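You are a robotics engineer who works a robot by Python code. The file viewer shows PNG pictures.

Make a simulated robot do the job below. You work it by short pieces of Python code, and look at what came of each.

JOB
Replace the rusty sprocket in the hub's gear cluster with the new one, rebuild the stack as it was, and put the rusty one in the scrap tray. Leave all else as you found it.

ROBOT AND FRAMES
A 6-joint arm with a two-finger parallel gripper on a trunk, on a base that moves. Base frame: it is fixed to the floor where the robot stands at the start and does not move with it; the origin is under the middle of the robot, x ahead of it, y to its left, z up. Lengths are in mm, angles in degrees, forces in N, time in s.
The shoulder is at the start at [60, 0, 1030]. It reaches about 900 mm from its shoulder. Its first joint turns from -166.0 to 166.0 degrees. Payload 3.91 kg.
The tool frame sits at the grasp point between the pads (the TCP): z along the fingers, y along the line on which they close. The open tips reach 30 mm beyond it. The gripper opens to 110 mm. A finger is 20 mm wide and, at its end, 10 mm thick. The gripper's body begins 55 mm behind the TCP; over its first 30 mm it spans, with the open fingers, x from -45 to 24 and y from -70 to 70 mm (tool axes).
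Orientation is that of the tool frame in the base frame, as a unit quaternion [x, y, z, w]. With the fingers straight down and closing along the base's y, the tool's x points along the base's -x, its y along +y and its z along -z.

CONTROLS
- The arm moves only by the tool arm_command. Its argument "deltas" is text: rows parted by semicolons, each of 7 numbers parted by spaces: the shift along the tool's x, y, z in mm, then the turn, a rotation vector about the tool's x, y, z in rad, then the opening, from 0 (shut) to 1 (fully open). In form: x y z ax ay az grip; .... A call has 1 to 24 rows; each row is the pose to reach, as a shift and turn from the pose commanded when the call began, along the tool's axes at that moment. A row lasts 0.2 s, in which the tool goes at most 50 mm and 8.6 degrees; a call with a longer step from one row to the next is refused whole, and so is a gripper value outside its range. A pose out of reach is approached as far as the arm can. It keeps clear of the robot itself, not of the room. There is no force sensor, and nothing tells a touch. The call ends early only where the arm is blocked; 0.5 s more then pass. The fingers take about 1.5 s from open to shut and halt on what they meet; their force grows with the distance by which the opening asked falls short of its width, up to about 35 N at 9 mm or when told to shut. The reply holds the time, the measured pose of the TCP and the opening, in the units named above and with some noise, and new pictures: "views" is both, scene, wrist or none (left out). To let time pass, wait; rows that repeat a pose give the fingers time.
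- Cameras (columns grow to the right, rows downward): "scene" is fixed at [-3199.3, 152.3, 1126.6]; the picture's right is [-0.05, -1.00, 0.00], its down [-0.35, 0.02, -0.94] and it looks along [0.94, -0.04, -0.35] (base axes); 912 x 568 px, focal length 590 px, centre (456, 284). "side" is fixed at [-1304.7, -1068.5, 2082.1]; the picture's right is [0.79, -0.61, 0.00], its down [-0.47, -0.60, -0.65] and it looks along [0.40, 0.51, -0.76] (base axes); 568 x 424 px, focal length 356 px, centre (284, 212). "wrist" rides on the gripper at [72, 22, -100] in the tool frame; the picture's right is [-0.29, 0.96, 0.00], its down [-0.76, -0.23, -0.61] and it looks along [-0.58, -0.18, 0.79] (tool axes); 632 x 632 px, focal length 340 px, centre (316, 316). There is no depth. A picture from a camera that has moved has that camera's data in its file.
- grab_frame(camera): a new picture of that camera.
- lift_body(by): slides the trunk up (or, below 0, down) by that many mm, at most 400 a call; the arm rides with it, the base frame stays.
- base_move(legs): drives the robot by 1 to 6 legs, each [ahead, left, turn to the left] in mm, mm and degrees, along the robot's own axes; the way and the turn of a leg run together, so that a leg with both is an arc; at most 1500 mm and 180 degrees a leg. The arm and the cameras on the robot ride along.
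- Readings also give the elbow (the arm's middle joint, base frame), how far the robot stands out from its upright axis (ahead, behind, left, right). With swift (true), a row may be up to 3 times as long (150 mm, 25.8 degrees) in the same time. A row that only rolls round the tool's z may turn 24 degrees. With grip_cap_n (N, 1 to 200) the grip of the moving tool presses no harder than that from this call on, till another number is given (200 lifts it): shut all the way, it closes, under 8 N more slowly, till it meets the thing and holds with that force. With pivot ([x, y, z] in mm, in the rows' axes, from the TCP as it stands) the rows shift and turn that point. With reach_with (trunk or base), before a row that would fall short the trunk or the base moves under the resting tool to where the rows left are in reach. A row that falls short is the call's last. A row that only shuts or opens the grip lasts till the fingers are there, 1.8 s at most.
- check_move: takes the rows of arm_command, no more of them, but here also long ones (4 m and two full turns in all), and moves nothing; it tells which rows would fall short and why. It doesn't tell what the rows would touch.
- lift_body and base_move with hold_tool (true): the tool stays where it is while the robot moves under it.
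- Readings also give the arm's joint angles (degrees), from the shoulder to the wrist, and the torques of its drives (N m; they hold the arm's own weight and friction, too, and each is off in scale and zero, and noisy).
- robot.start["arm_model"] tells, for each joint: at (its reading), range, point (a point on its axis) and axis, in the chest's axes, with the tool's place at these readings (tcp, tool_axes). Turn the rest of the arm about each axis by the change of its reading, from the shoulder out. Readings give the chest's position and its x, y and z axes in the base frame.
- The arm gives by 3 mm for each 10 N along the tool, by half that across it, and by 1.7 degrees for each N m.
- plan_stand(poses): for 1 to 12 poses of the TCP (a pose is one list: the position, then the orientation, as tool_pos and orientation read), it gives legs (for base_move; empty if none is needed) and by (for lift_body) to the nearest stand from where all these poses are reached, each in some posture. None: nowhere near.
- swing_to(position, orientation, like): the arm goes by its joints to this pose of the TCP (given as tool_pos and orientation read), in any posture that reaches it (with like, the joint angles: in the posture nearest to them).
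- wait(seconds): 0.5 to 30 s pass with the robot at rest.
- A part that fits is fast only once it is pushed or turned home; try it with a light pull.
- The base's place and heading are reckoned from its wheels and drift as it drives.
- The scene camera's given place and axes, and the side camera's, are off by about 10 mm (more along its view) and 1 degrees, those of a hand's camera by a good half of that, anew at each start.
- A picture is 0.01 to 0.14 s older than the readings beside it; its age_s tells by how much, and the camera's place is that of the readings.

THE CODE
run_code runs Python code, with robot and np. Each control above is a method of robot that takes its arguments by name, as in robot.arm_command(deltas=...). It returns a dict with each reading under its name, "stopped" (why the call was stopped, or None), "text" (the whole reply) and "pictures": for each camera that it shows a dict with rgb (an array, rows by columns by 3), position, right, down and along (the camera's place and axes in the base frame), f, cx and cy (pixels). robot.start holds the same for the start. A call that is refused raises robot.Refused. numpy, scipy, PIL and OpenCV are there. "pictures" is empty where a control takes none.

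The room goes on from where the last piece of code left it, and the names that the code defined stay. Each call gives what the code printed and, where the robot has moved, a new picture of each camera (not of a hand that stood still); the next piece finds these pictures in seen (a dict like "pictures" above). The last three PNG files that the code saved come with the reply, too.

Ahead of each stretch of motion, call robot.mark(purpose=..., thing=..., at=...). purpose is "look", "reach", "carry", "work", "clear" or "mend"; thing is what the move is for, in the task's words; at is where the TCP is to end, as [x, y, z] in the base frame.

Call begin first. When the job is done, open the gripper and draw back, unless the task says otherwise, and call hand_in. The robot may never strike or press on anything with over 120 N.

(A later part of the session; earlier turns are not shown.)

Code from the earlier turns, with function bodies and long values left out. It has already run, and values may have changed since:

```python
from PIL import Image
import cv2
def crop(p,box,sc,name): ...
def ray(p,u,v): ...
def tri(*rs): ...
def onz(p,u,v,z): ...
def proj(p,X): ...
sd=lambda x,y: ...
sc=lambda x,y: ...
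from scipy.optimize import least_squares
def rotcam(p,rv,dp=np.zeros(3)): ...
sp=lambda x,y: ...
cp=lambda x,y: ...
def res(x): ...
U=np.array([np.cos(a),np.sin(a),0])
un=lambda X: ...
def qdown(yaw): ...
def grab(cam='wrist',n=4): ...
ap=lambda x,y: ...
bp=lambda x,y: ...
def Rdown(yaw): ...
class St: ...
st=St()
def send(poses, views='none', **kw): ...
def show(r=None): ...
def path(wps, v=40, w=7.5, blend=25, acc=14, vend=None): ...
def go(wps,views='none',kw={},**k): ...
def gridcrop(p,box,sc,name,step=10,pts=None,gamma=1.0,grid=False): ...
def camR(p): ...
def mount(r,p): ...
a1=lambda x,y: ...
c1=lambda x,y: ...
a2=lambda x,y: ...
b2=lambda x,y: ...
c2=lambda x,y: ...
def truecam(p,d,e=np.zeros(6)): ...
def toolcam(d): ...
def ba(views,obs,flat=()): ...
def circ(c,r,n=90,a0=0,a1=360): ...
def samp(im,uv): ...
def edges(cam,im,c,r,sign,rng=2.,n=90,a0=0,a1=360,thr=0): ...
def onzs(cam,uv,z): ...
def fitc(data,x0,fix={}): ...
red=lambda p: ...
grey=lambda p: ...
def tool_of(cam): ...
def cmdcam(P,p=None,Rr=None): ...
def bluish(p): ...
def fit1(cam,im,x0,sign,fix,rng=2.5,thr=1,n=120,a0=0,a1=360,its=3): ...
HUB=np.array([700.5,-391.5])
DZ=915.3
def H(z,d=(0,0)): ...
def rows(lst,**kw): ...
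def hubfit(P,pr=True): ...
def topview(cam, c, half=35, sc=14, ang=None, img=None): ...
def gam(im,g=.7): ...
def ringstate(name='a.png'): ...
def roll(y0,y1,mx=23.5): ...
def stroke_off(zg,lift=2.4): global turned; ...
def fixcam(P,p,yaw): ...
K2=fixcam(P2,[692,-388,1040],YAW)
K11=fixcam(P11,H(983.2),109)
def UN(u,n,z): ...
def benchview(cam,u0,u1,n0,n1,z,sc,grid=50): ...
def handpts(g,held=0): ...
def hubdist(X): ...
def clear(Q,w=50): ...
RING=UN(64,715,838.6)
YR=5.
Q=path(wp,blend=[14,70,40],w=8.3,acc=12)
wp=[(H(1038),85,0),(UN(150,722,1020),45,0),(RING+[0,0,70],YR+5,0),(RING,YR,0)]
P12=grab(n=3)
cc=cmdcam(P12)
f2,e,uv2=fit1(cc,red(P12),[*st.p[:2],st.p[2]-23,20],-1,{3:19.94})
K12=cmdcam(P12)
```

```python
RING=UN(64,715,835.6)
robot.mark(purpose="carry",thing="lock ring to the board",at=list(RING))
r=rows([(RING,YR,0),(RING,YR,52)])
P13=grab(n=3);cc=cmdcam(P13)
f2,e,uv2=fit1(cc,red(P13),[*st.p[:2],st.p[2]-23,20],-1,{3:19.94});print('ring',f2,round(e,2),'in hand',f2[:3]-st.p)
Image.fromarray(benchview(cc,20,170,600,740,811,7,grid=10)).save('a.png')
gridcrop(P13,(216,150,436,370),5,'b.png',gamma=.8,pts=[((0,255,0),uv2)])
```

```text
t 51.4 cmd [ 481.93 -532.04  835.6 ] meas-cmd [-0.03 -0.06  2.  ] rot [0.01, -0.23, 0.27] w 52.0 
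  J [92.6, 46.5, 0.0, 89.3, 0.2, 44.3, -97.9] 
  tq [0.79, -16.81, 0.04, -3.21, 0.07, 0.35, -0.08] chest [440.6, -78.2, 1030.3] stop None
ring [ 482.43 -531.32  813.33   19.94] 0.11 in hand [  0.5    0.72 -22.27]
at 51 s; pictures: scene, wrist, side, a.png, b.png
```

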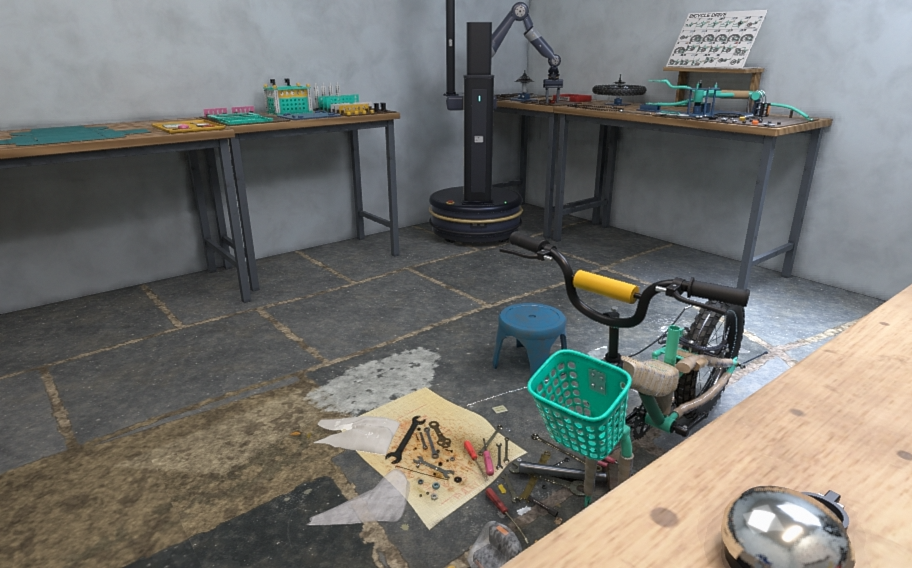

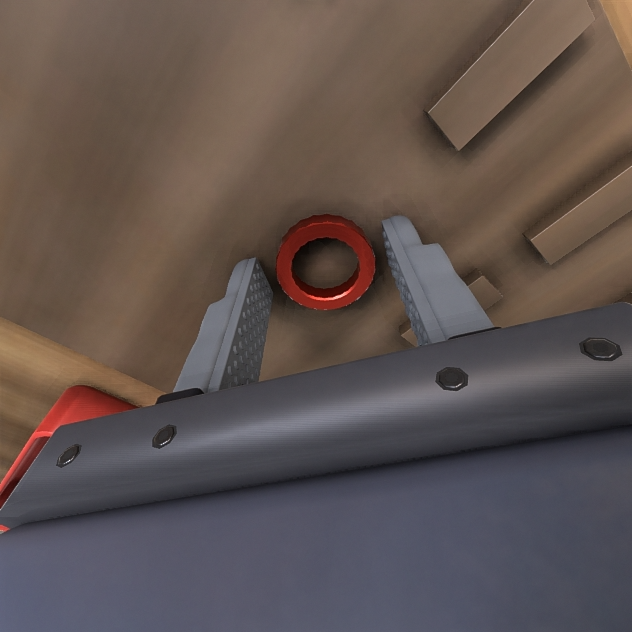

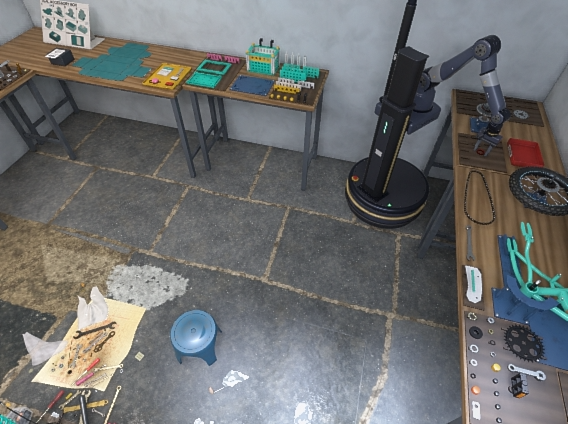

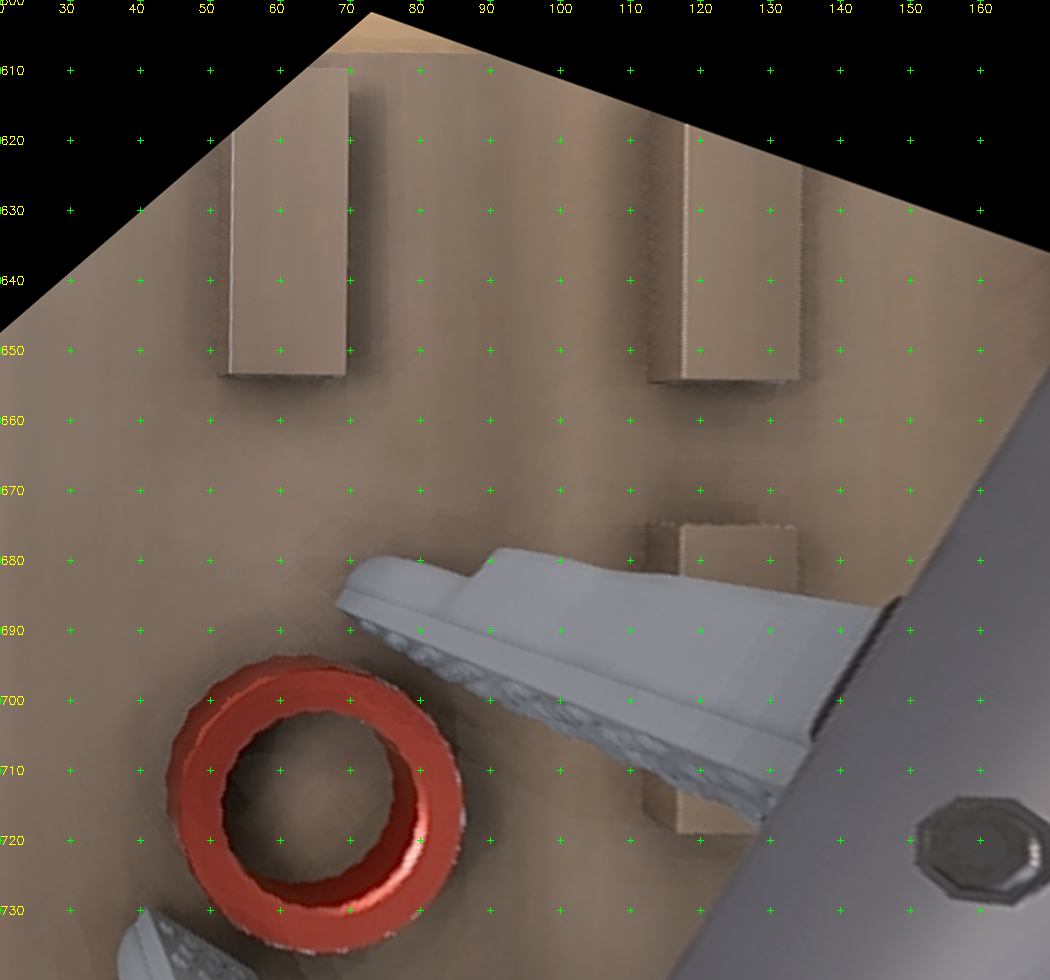

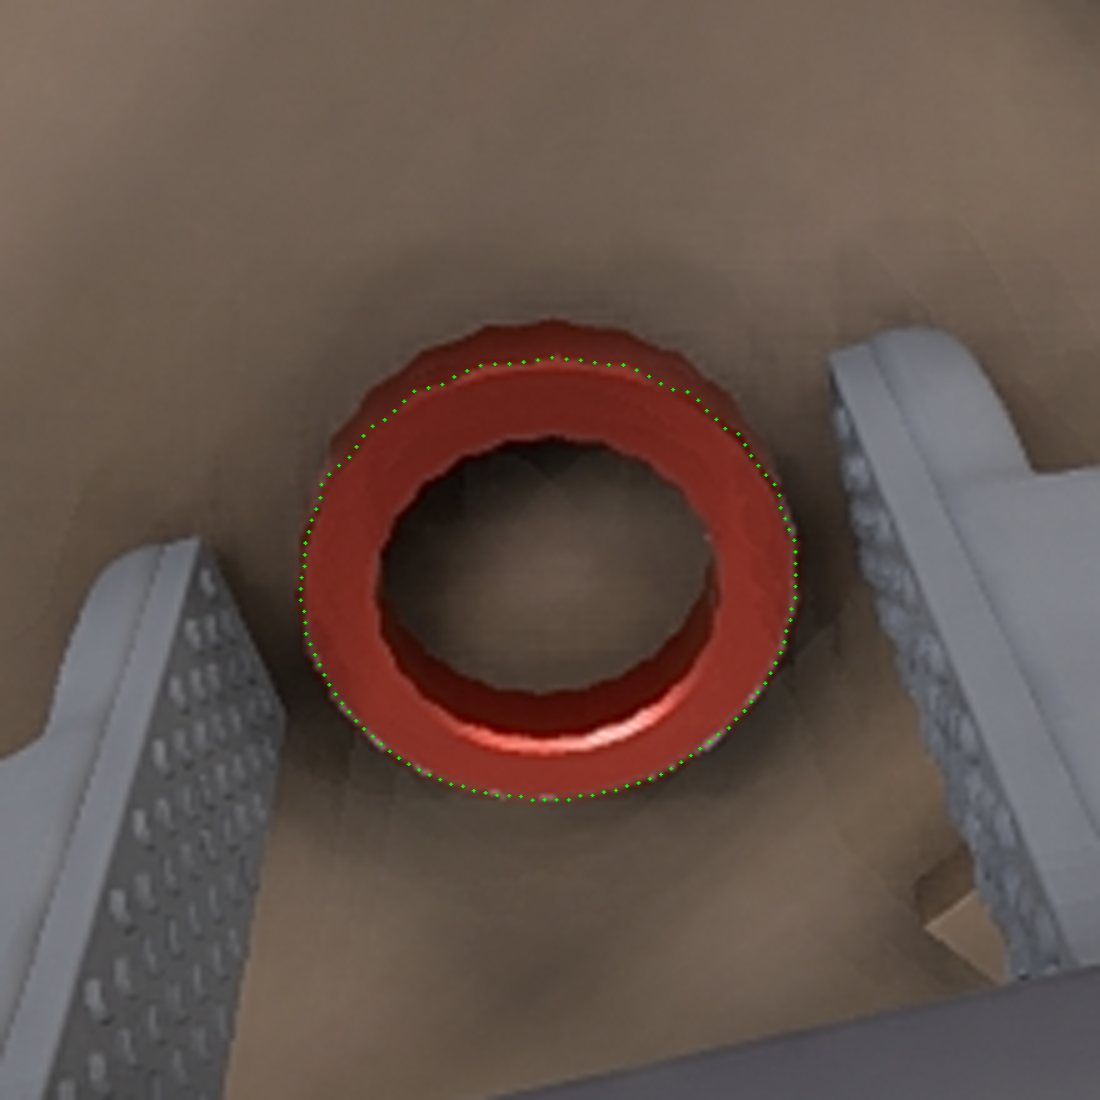

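```python
RING_AT=np.array([482.43,-531.32,813.33])
Y12=-53+15.
robot.mark(purpose="clear",thing="lock ring",at=list(RING+[0,0,60]))
wp=[(RING+[0,0,75],YR,56),(UN(150,722,1015),-15,62),(H(1034),Y12,66),(H(984),Y12,66)]
Q=path(wp,blend=[40,70,18],w=8.3,acc=12);print(len(Q),np.min(clear(Q),0))
robot.mark(purpose="reach",thing="top sprocket (12 teeth)",at=list(H(984)))
r=go(wp,blend=[40,70,18],w=8.3,acc=12)
P14=grab(n=4);f,uv=hubfit(P14);K14=fixcam(P14,st.p,st.yaw)
gridcrop(P14,(216,130,436,350),5,'a.png',gamma=.8)
Image.fromarray(gam(topview(K14,H(946.7),40,14))).save('b.png')
```

```text
14 [ 57   7 297]
t 54.7 cmd [ 700.5 -391.5  984. ] meas-cmd [0.7 2.1 0.4] rot [0.04, 0.11, -0.03] w 65.9 
  J [57.5, 20.0, 0.0, 99.9, 0.0, 60.2, -19.4] 
  tq [0.78, -11.83, 0.2, -5.71, 0.11, 0.17, -0.11] chest [441.1, -77.7, 1030.3] stop None
disc [ 700.07 -393.2   914.63   63.19] 0.08 101
at 55 s; pictures: scene, wrist, side, a.png, b.png
```

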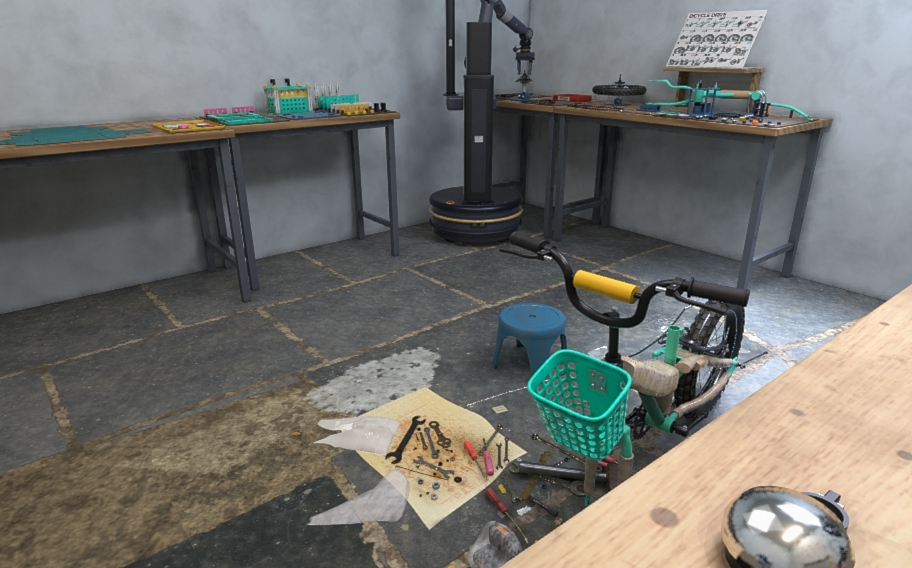

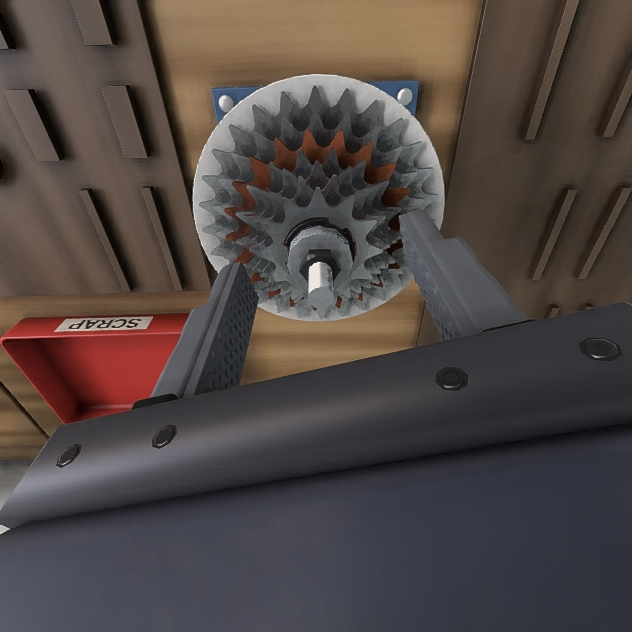

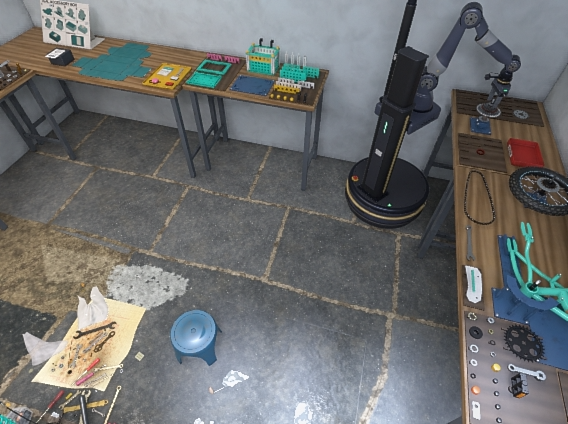

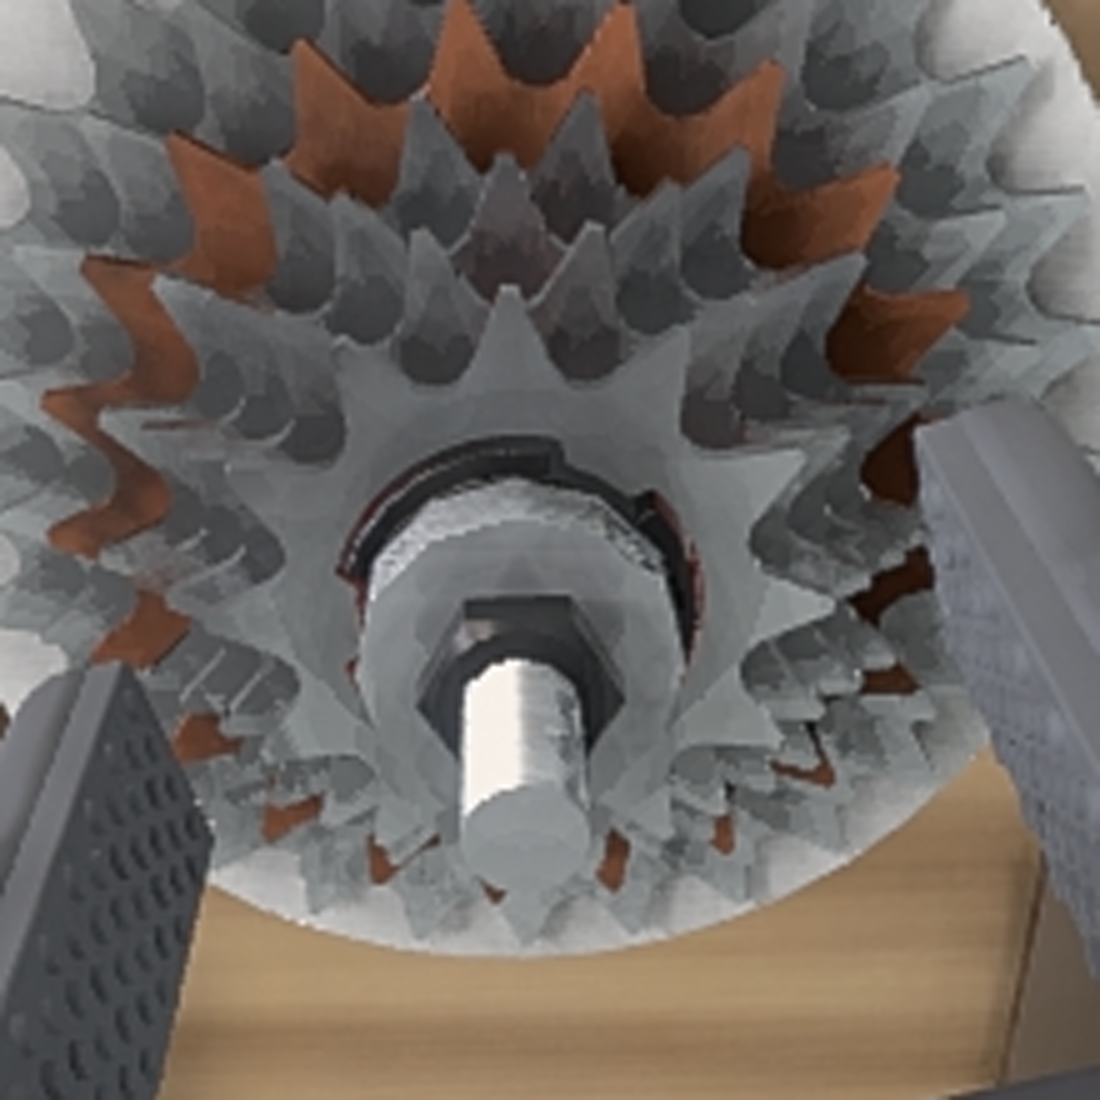

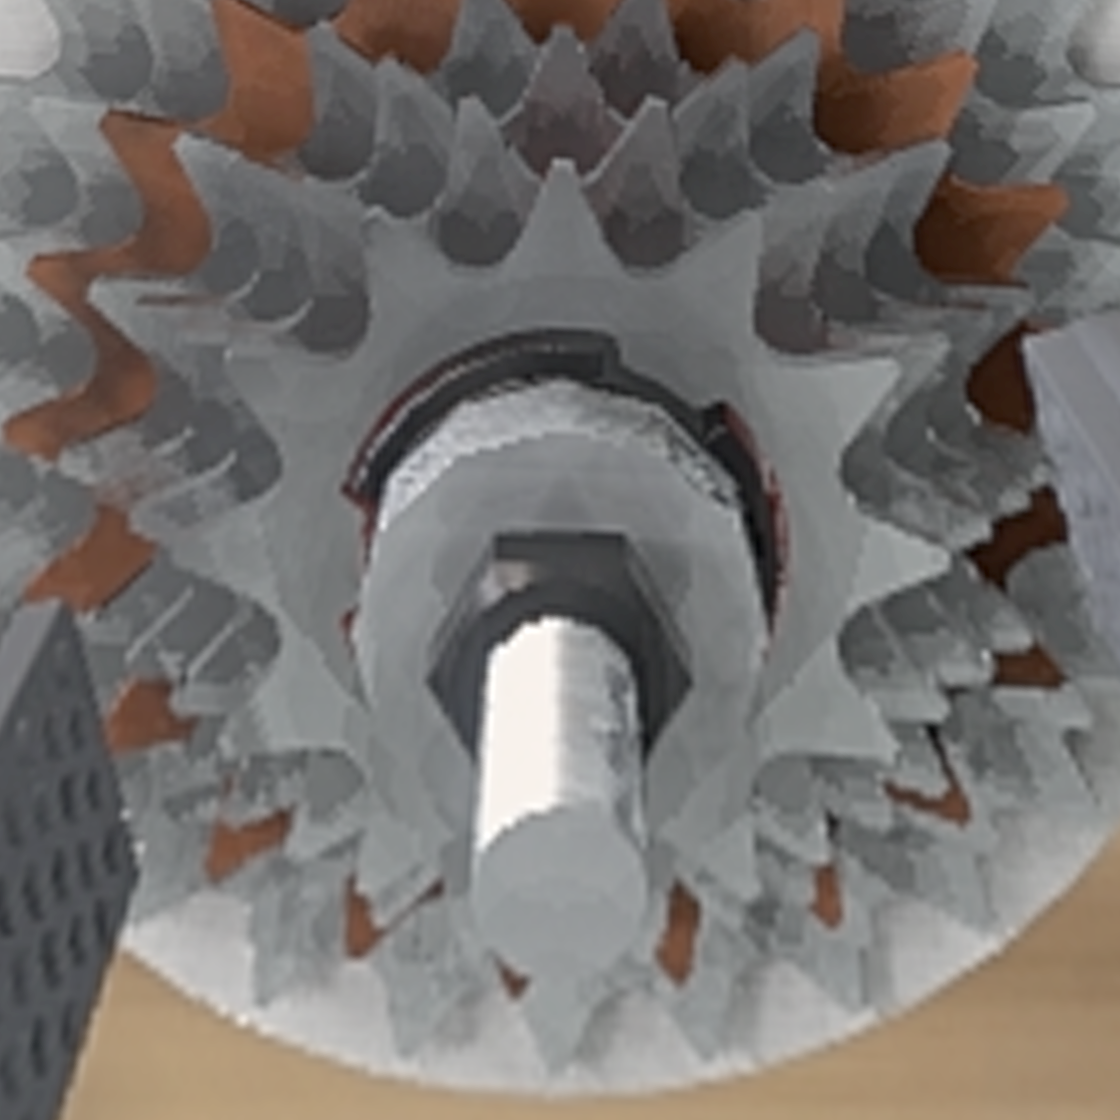

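```python
def err(P):
    f,uv=hubfit(P);return f[:3]-np.r_[HUB,DZ]   # add to a wanted true position to get the command
e=f[:3]-np.r_[HUB,DZ]
G=H(972.8)+e;p0=st.p.copy()
robot.mark(purpose="reach",thing="top sprocket (12 teeth)",at=list(G))
r=rows([(np.r_[G[:2],p0[2]-5],Y12,64),(G+[0,0,1.5],Y12,62),(G,Y12,60),(G,Y12,0)])
P15=grab(n=4);e15=err(P15);print('true tcp',st.p-e15);K15=fixcam(P15,st.p,st.yaw)
gridcrop(P15,(216,150,436,370),5,'a.png',gamma=.8)
```

```text
t 56.4 cmd [ 700.07 -393.2   972.13] meas-cmd [ 0.63  0.3  -0.63] rot [0.15, 0.07, -0.03] w 51.9 
  J [57.8, 21.4, 0.0, 100.5, 0.0, 58.3, -19.7] 
  tq [0.37, -11.59, 0.19, -5.77, 0.1, 0.17, -0.03] chest [441.1, -77.7, 1030.3] stop None
disc [ 700.41 -392.86  914.46   63.19] 0.07 100
true tcp [ 700.16 -391.84  972.97]
at 56 s; pictures: scene, wrist, side, a.png
```

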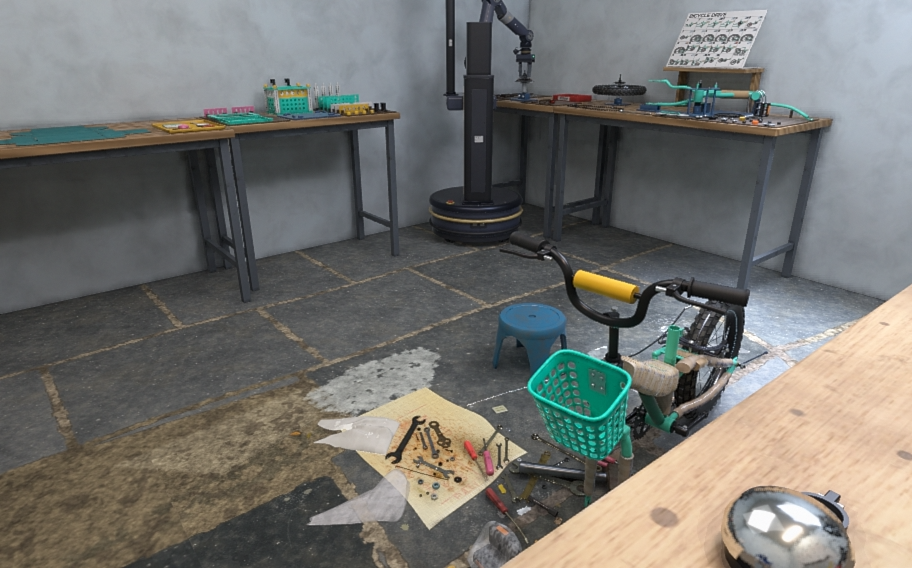

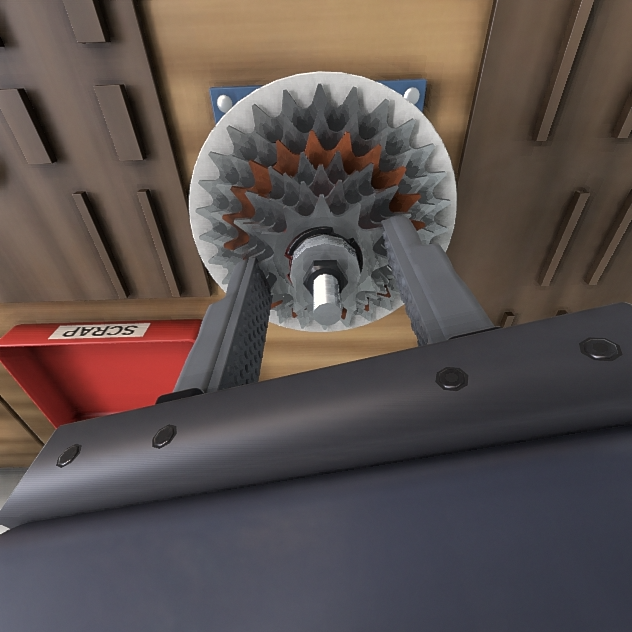

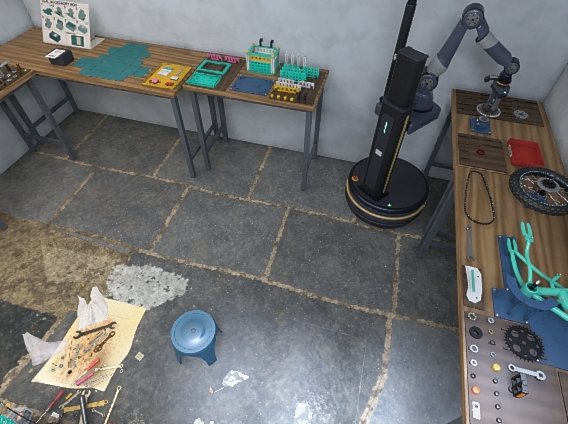

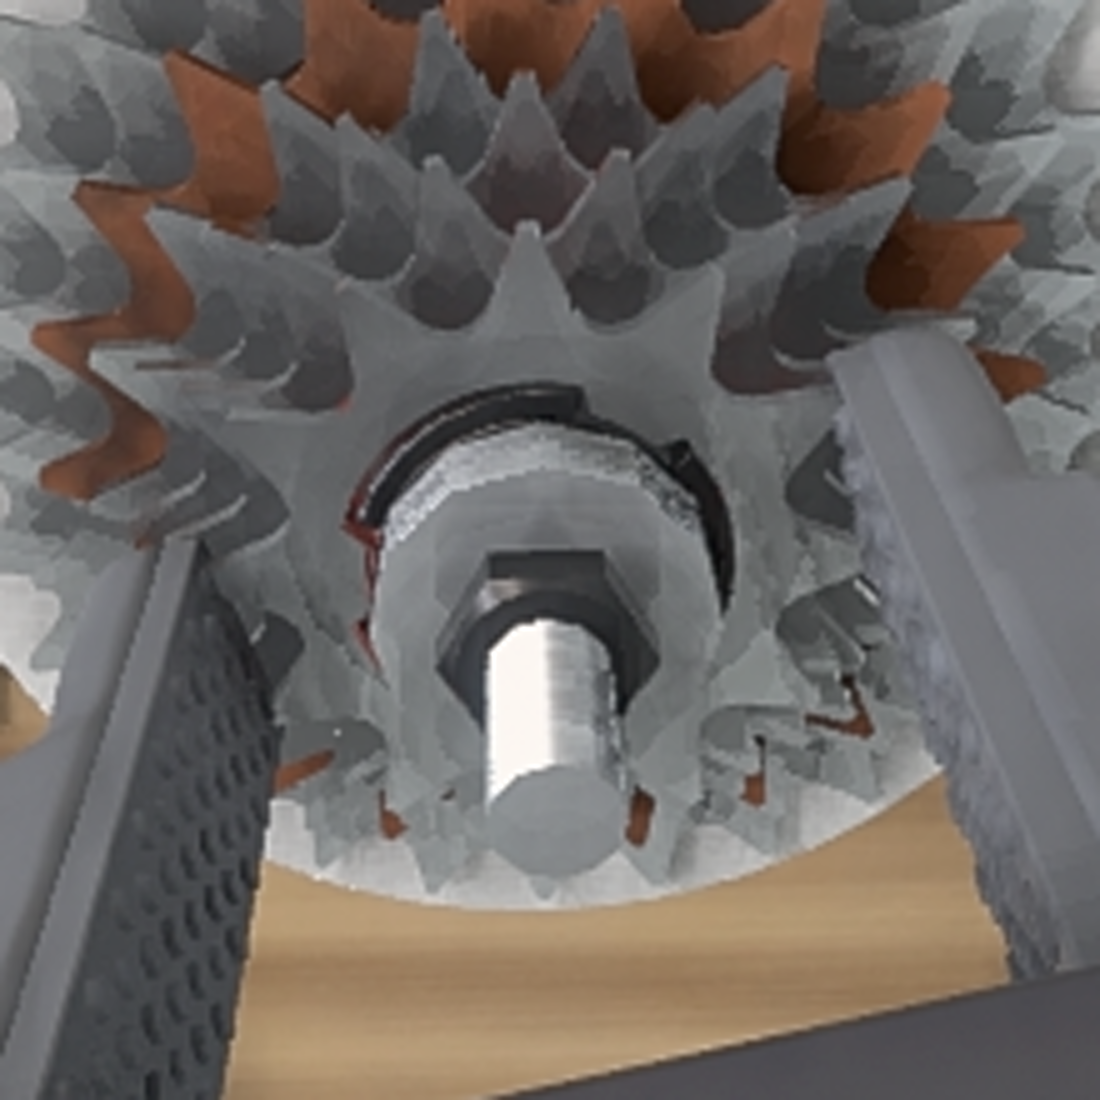

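```python
Image.fromarray(np.hstack([benchview(k,450,610,740,1000,811,3.6,grid=10*2) for k in (K11,K2,K14)])).save('a.png')
```

```text
at 56 s; pictures: a.png
```

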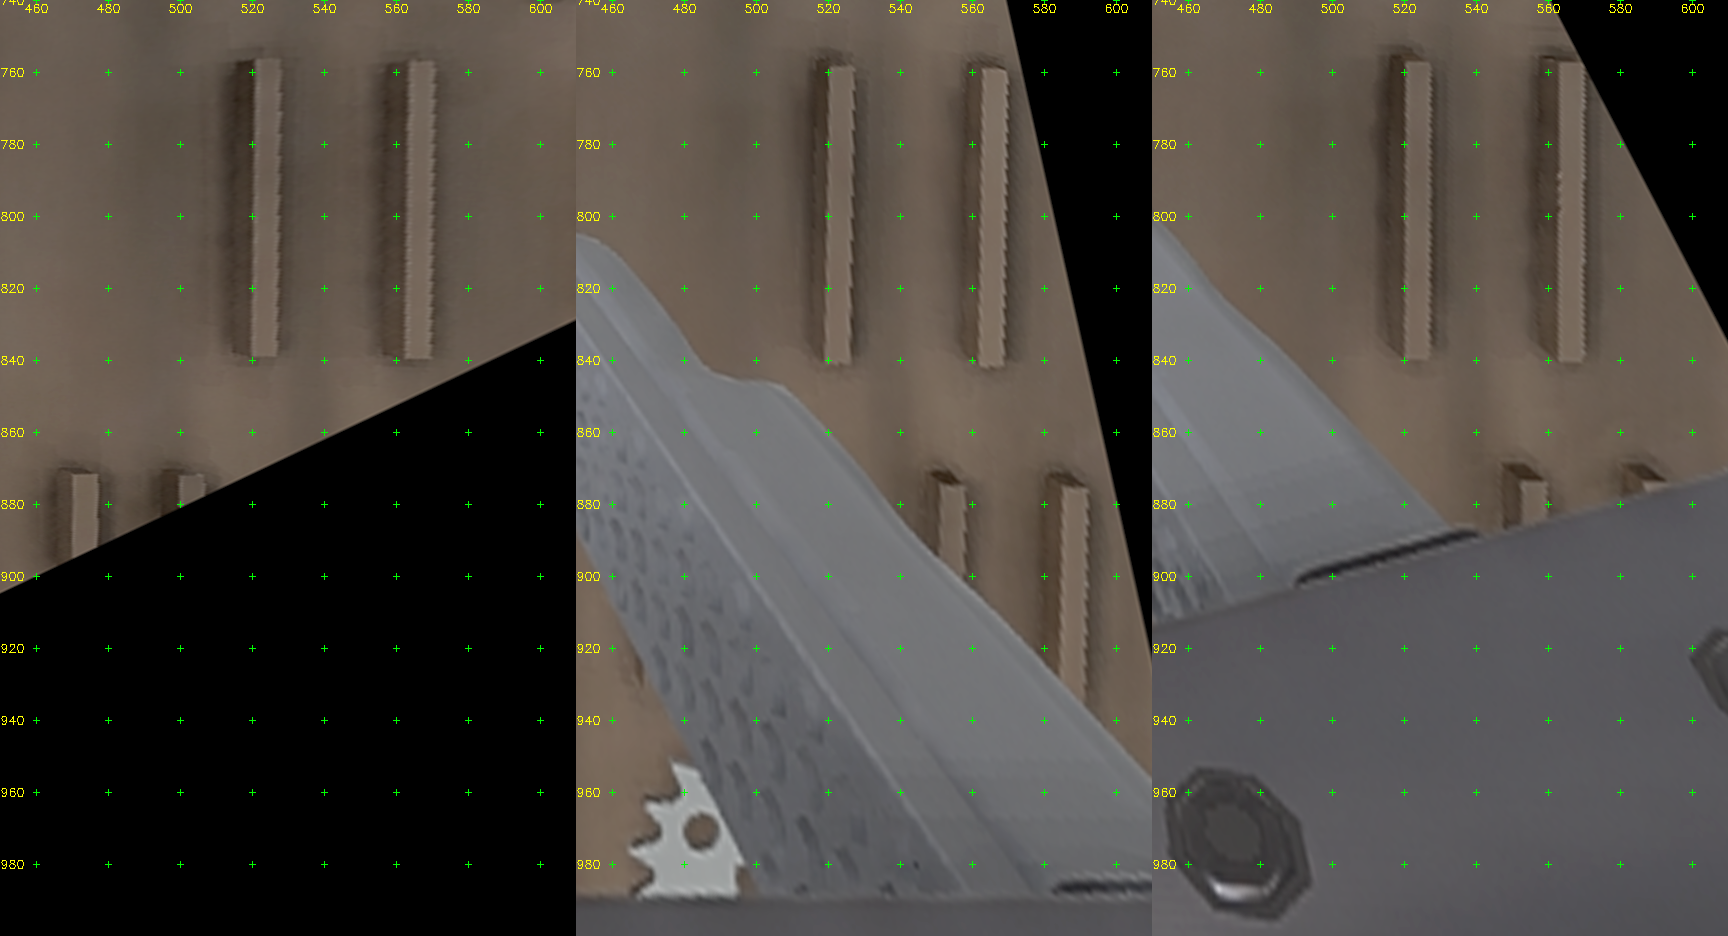

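```python
def lift_rows(z1=10):
    p=st.p.copy();return [(p+[0,0,dz],st.yaw,st.g) for dz in (1.5,)]
def carry_out(dest,yaw,via,g=0,apex=1036,hold=60,pre=55):
    p=st.p.copy()
    wp=[(np.r_[p[:2],apex],st.yaw,g),(via,(st.yaw+yaw)/2,g),(dest+[0,0,pre],yaw,g),(dest,yaw,g)]
    k=dict(blend=[14,70,30],w=8.3,acc=11)
    Q=path(wp,**k);print(len(Q),'clear',np.min(clear(Q[4:],hold),0))
    return go(wp,**k)
R12=UN(488,901,839.3)
robot.mark(purpose="carry",thing="12-tooth sprocket to its rest",at=list(R12))
r=carry_out(R12+[0,0,3],Y12,UN(440,852,1015))
P16=grab(n=4);K16=cmdcam(P16)
Image.fromarray(benchview(K16,430,610,740,960,811,5,grid=10*2)).save('a.png')
gridcrop(P16,(216,150,436,370),5,'b.png',gamma=.8)
```

```text
14 clear [ 81  49 132]
t 59.7 cmd [ 932.38 -424.98  842.3 ] meas-cmd [-0.28  0.68  1.  ] rot [0.15, 0.07, -0.03] w 51.9 
  J [39.0, 56.8, 0.0, 65.9, 0.0, 57.5, -0.8] 
  tq [0.18, -18.72, 0.33, -4.69, 0.19, -0.12, -0.05] chest [441.3, -75.5, 1029.4] stop None
at 60 s; pictures: scene, wrist, side, a.png, b.png
```

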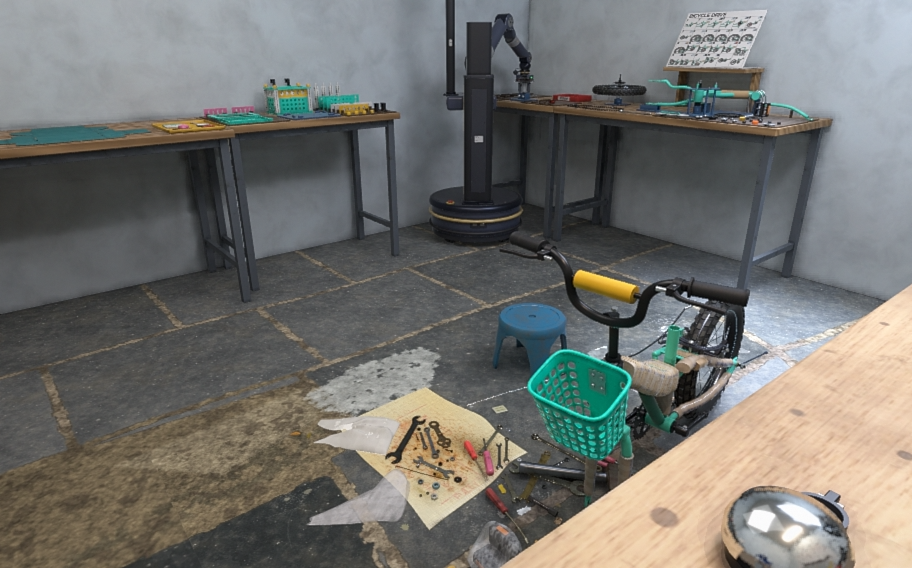

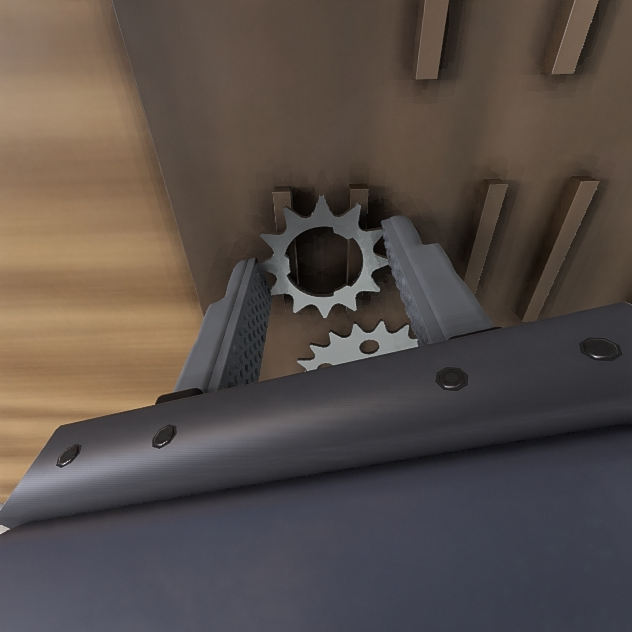

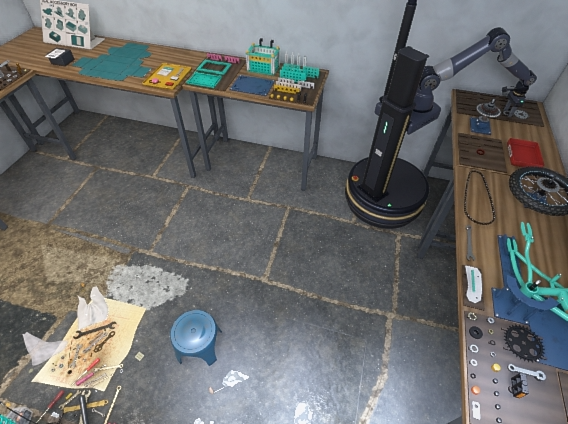

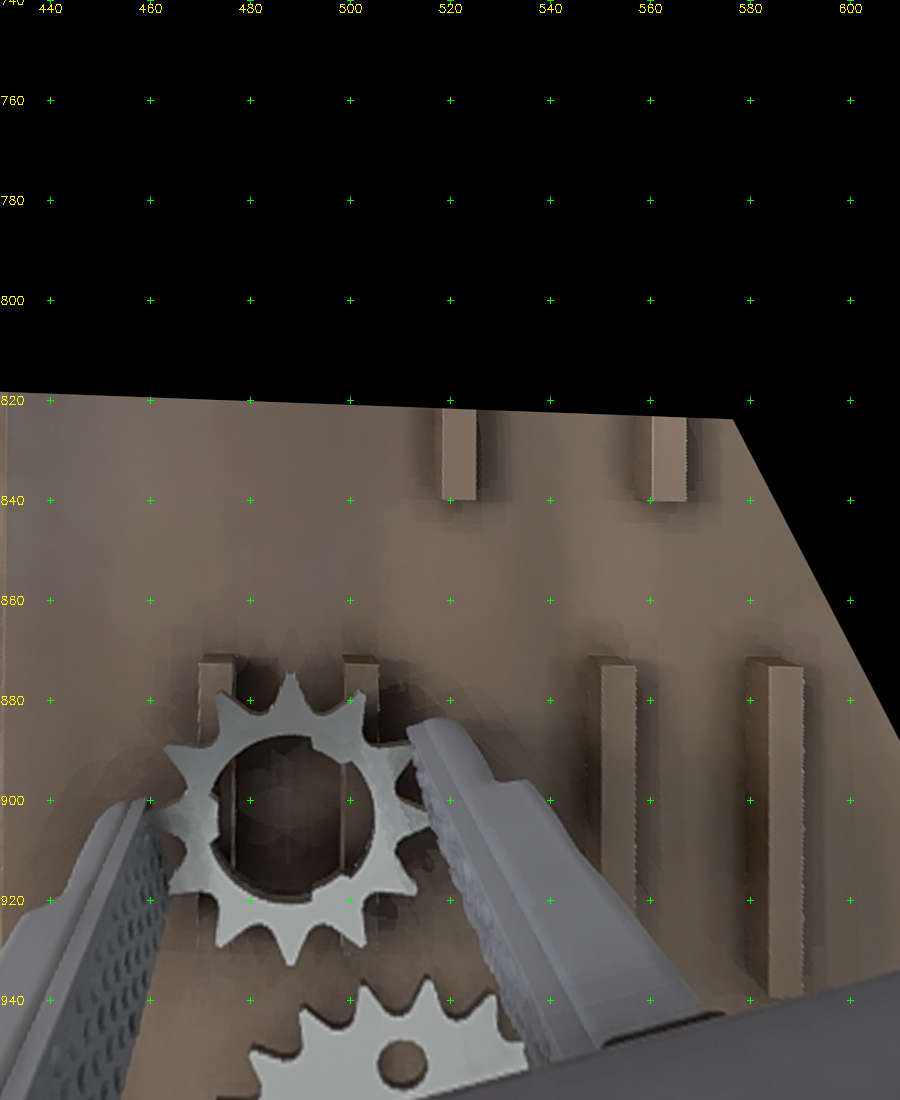

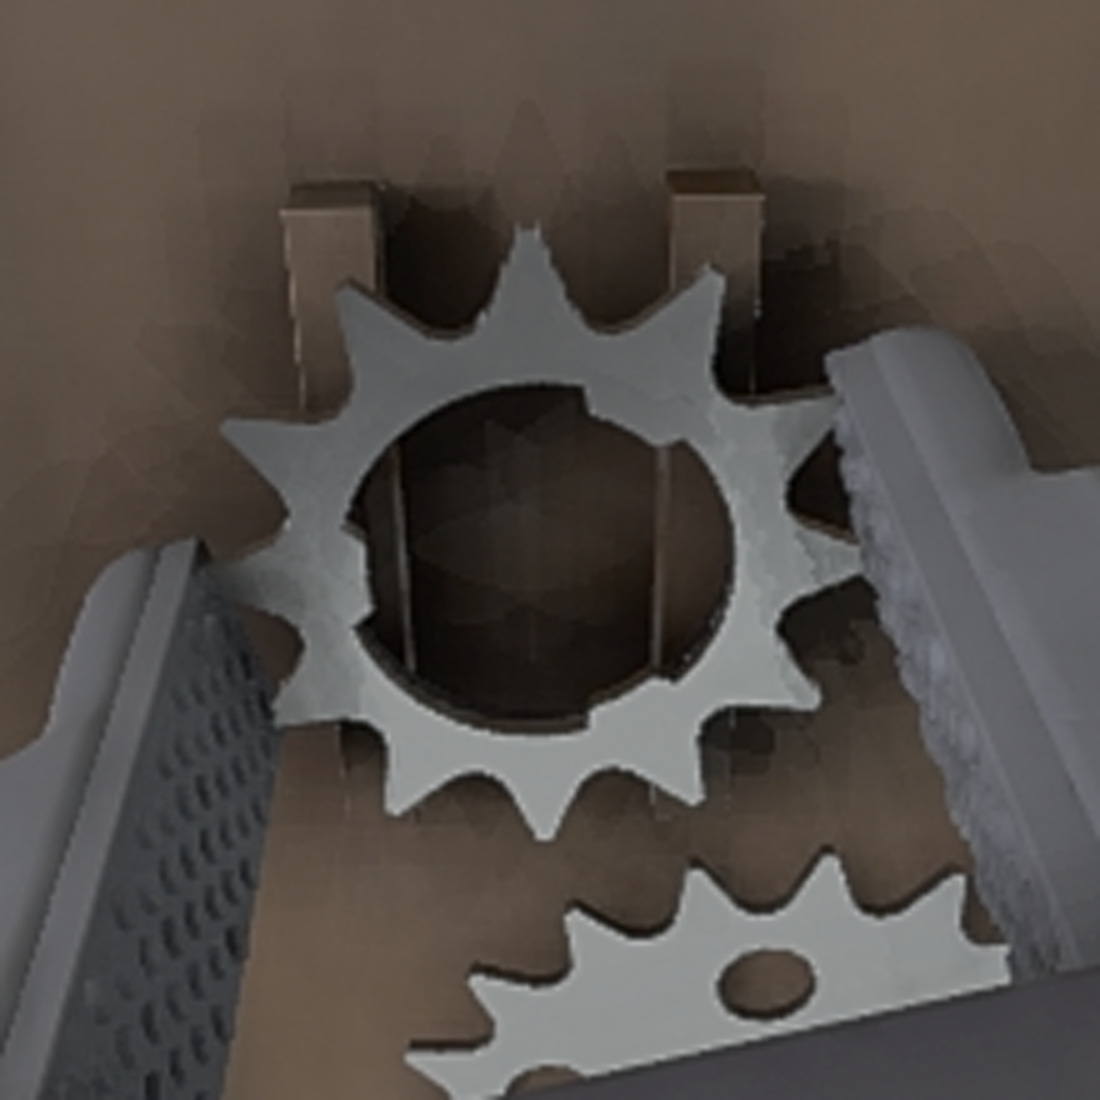

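```python
R12=UN(487.8,901,838.4)
r=rows([(R12+[0,0,1],Y12,0),(R12,Y12,0),(R12,Y12,63)])
P17=grab(n=4);K17=cmdcam(P17)
gridcrop(P17,(216,150,436,370),5,'b.png',gamma=.8)
Image.fromarray(gam(np.hstack([topview(K16,R12+[0,0,3.9-26.3],36,9),topview(K17,R12+[0,0,-26.3],36,9)]))).save('a.png')
```

```text
t 61.3 cmd [ 932.22 -425.1   838.4 ] meas-cmd [-0.62  0.5   0.6 ] rot [-0.07, 0.15, -0.03] w 63.0 
  J [39.0, 57.0, 0.0, 66.3, -0.1, 56.7, -0.9] 
  tq [0.36, -21.24, 0.2, -5.16, 0.13, 0.11, -0.08] chest [441.6, -75.8, 1029.3] stop None
at 61 s; pictures: scene, wrist, side, b.png, a.png
```

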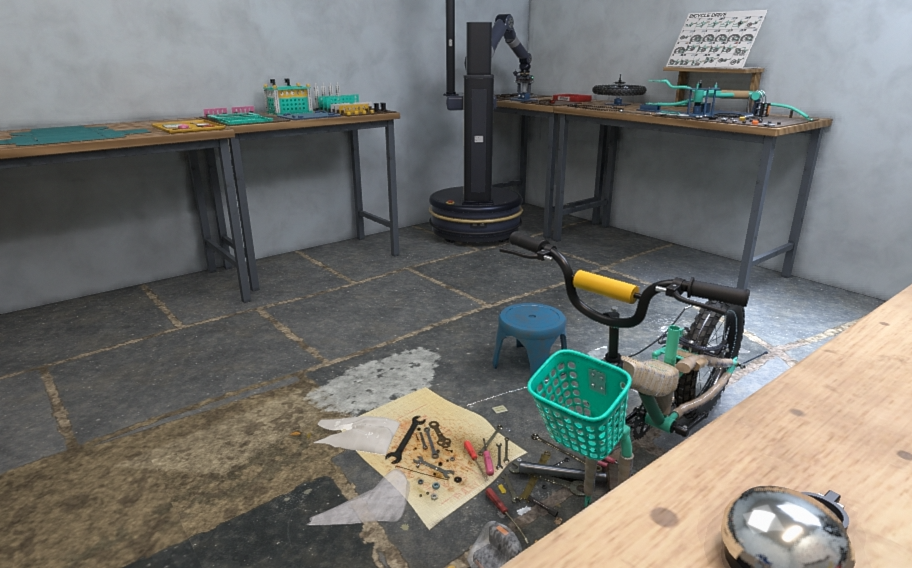

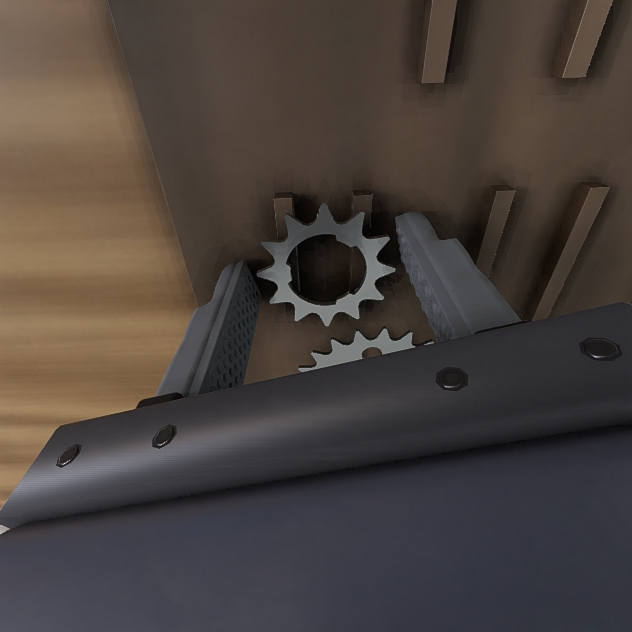

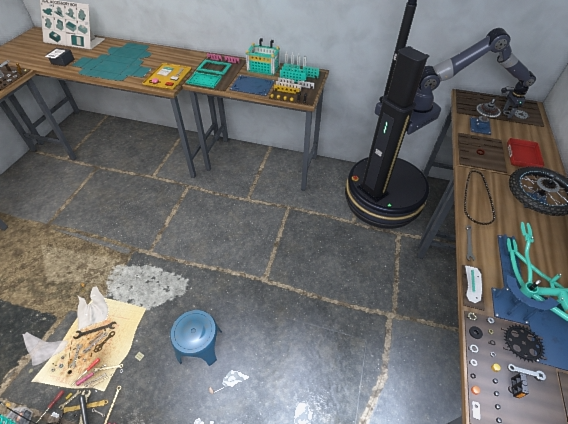

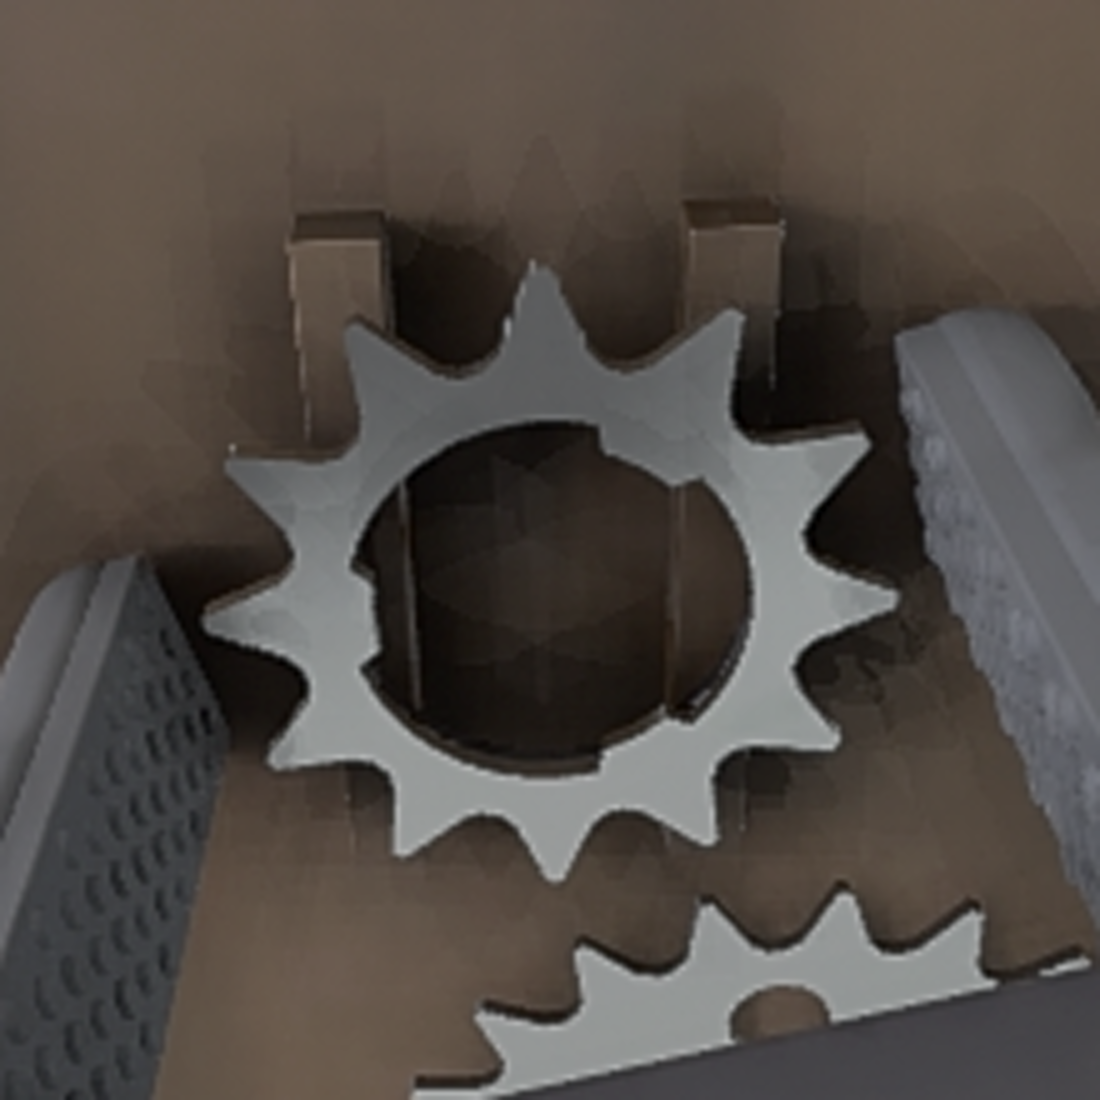

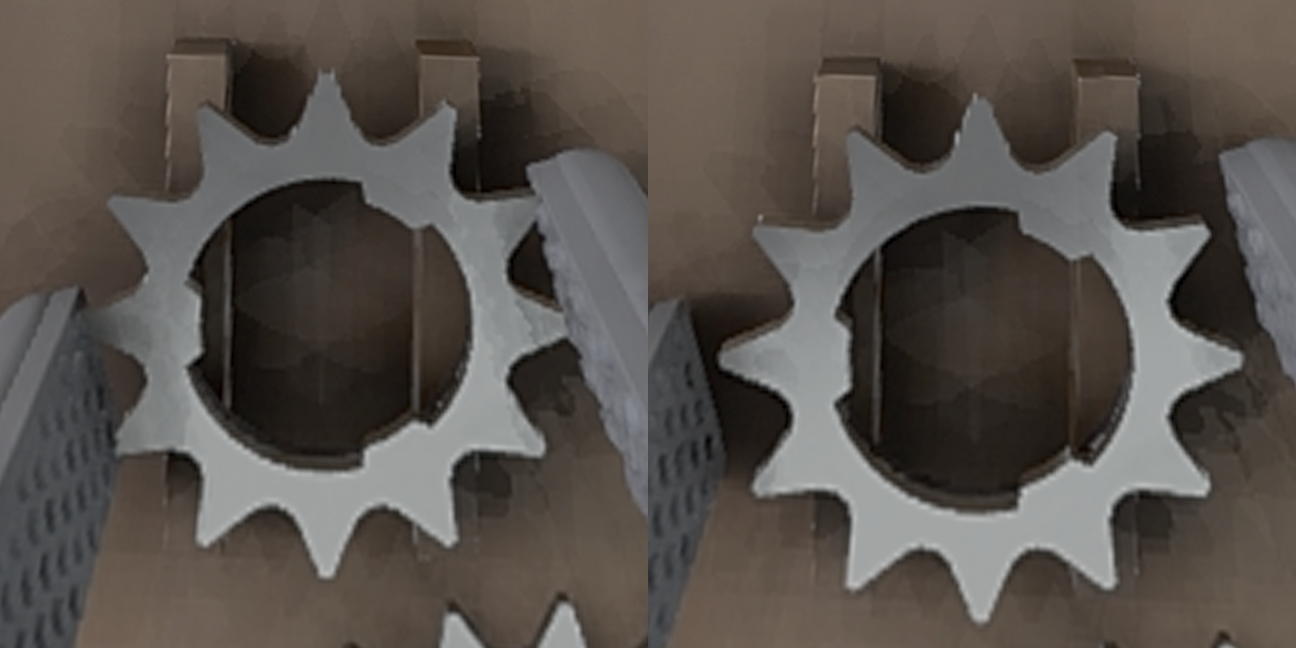

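```python
pp=lambda x,y:(216+x/5,150+y/5)
tips16=[(528,230),(712,270),(342,287),(221,430),(277,723),(393,814),(544,839),(698,803),(820,702)]
tips17=[(541,268),(737,315),(352,323),(226,464),(270,766),(401,854),(556,881),(714,843),(839,744),(897,602),(870,440),(202,625)]
for K,tp,p_ in((K16,tips16,842.3),(K17,tips17,838.4)):
    uv=np.array([pp(*t) for t in tp]);f_,e_=fitc([(K,uv)],[932,-425,815,27.5],{3:27.5});print(f_,e_,un(f_[:3]),f_[2]-p_)
    f_,e_,uv=fit1(K,grey(K),[*f_[:3],16],1,{3:16.0},2,1.5);print('bore',f_,e_,f_[2]-p_)
# camera shift from background features
g16=cv2.cvtColor(P16['rgb'],cv2.COLOR_RGB2GRAY);g17=cv2.cvtColor(P17['rgb'],cv2.COLOR_RGB2GRAY)
pt=np.array([[416,79],[439,79],[553,75],[576,74],[273,192],[368,189],[487,184],[507,183],[579,182],[599,181]],np.float32)
q,_,_=cv2.calcOpticalFlowPyrLK(g16,g17,pt[:,None],(pt+[6,5]).astype(np.float32)[:,None],winSize=(13,13),maxLevel=0,flags=cv2.OPTFLOW_USE_INITIAL_FLOW);q=q[:,0]
print(q-pt)
for z in (811,815):
    X=onzs(K16,pt+.5,z)
    def f(d):
        k=dict(K17);k['position']=K17['position']+d;return (proj(k,X)-(q+.5)).ravel()
    o=least_squares(f,np.zeros(3),loss='soft_l1',f_scale=.3);print(z,o.x,np.abs(o.fun).max())
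print(st.log[-2][2]['text']);print(st.r['text'])
```

```text
[ 932.01 -424.16  817.8    27.5 ] 0.10594174934665546 [488.2  900.12 817.8 ] -24.5008796990694
bore [ 931.75 -424.03  818.37   16.  ] 0.05168777527129542 -23.932698257550214
[ 932.94 -424.64  818.89   27.5 ] 0.075491771395507 [488.65 901.07 818.89] -19.50854160946335
bore [ 932.68 -424.29  819.6    16.  ] 0.05305072739623462 -18.796877820478244
Traceback (most recent call last):
  File "code35", line 11, in <module>
    q,_,_=cv2.calcOpticalFlowPyrLK(g16,g17,pt[:,None],(pt+[6,5]).astype(np.float32)[:,None],winSize=(13,13),maxLevel=0,flags=cv2.OPTFLOW_USE_INITIAL_FLOW);q=q[:,0]
          ~~~~~~~~~~~~~~~~~~~~~~~~^^^^^^^^^^^^^^^^^^^^^^^^^^^^^^^^^^^^^^^^^^^^^^^^^^^^^^^^^^^^^^^^^^^^^^^^^^^^^^^^^^^^^^^^^^^^^^^^^^^^^^^^^^^^^^^^^^^^^^^^
cv2.error: OpenCV(4.12.0) :-1: error: (-5:Bad argument) in function 'calcOpticalFlowPyrLK'
> Overload resolution failed:
>  - Layout of the output array nextPts is incompatible with cv::Mat
>  - Expected Ptr<cv::UMat> for argument 'nextPts'
at 61 s; pictures: none, as the robot has not moved
```

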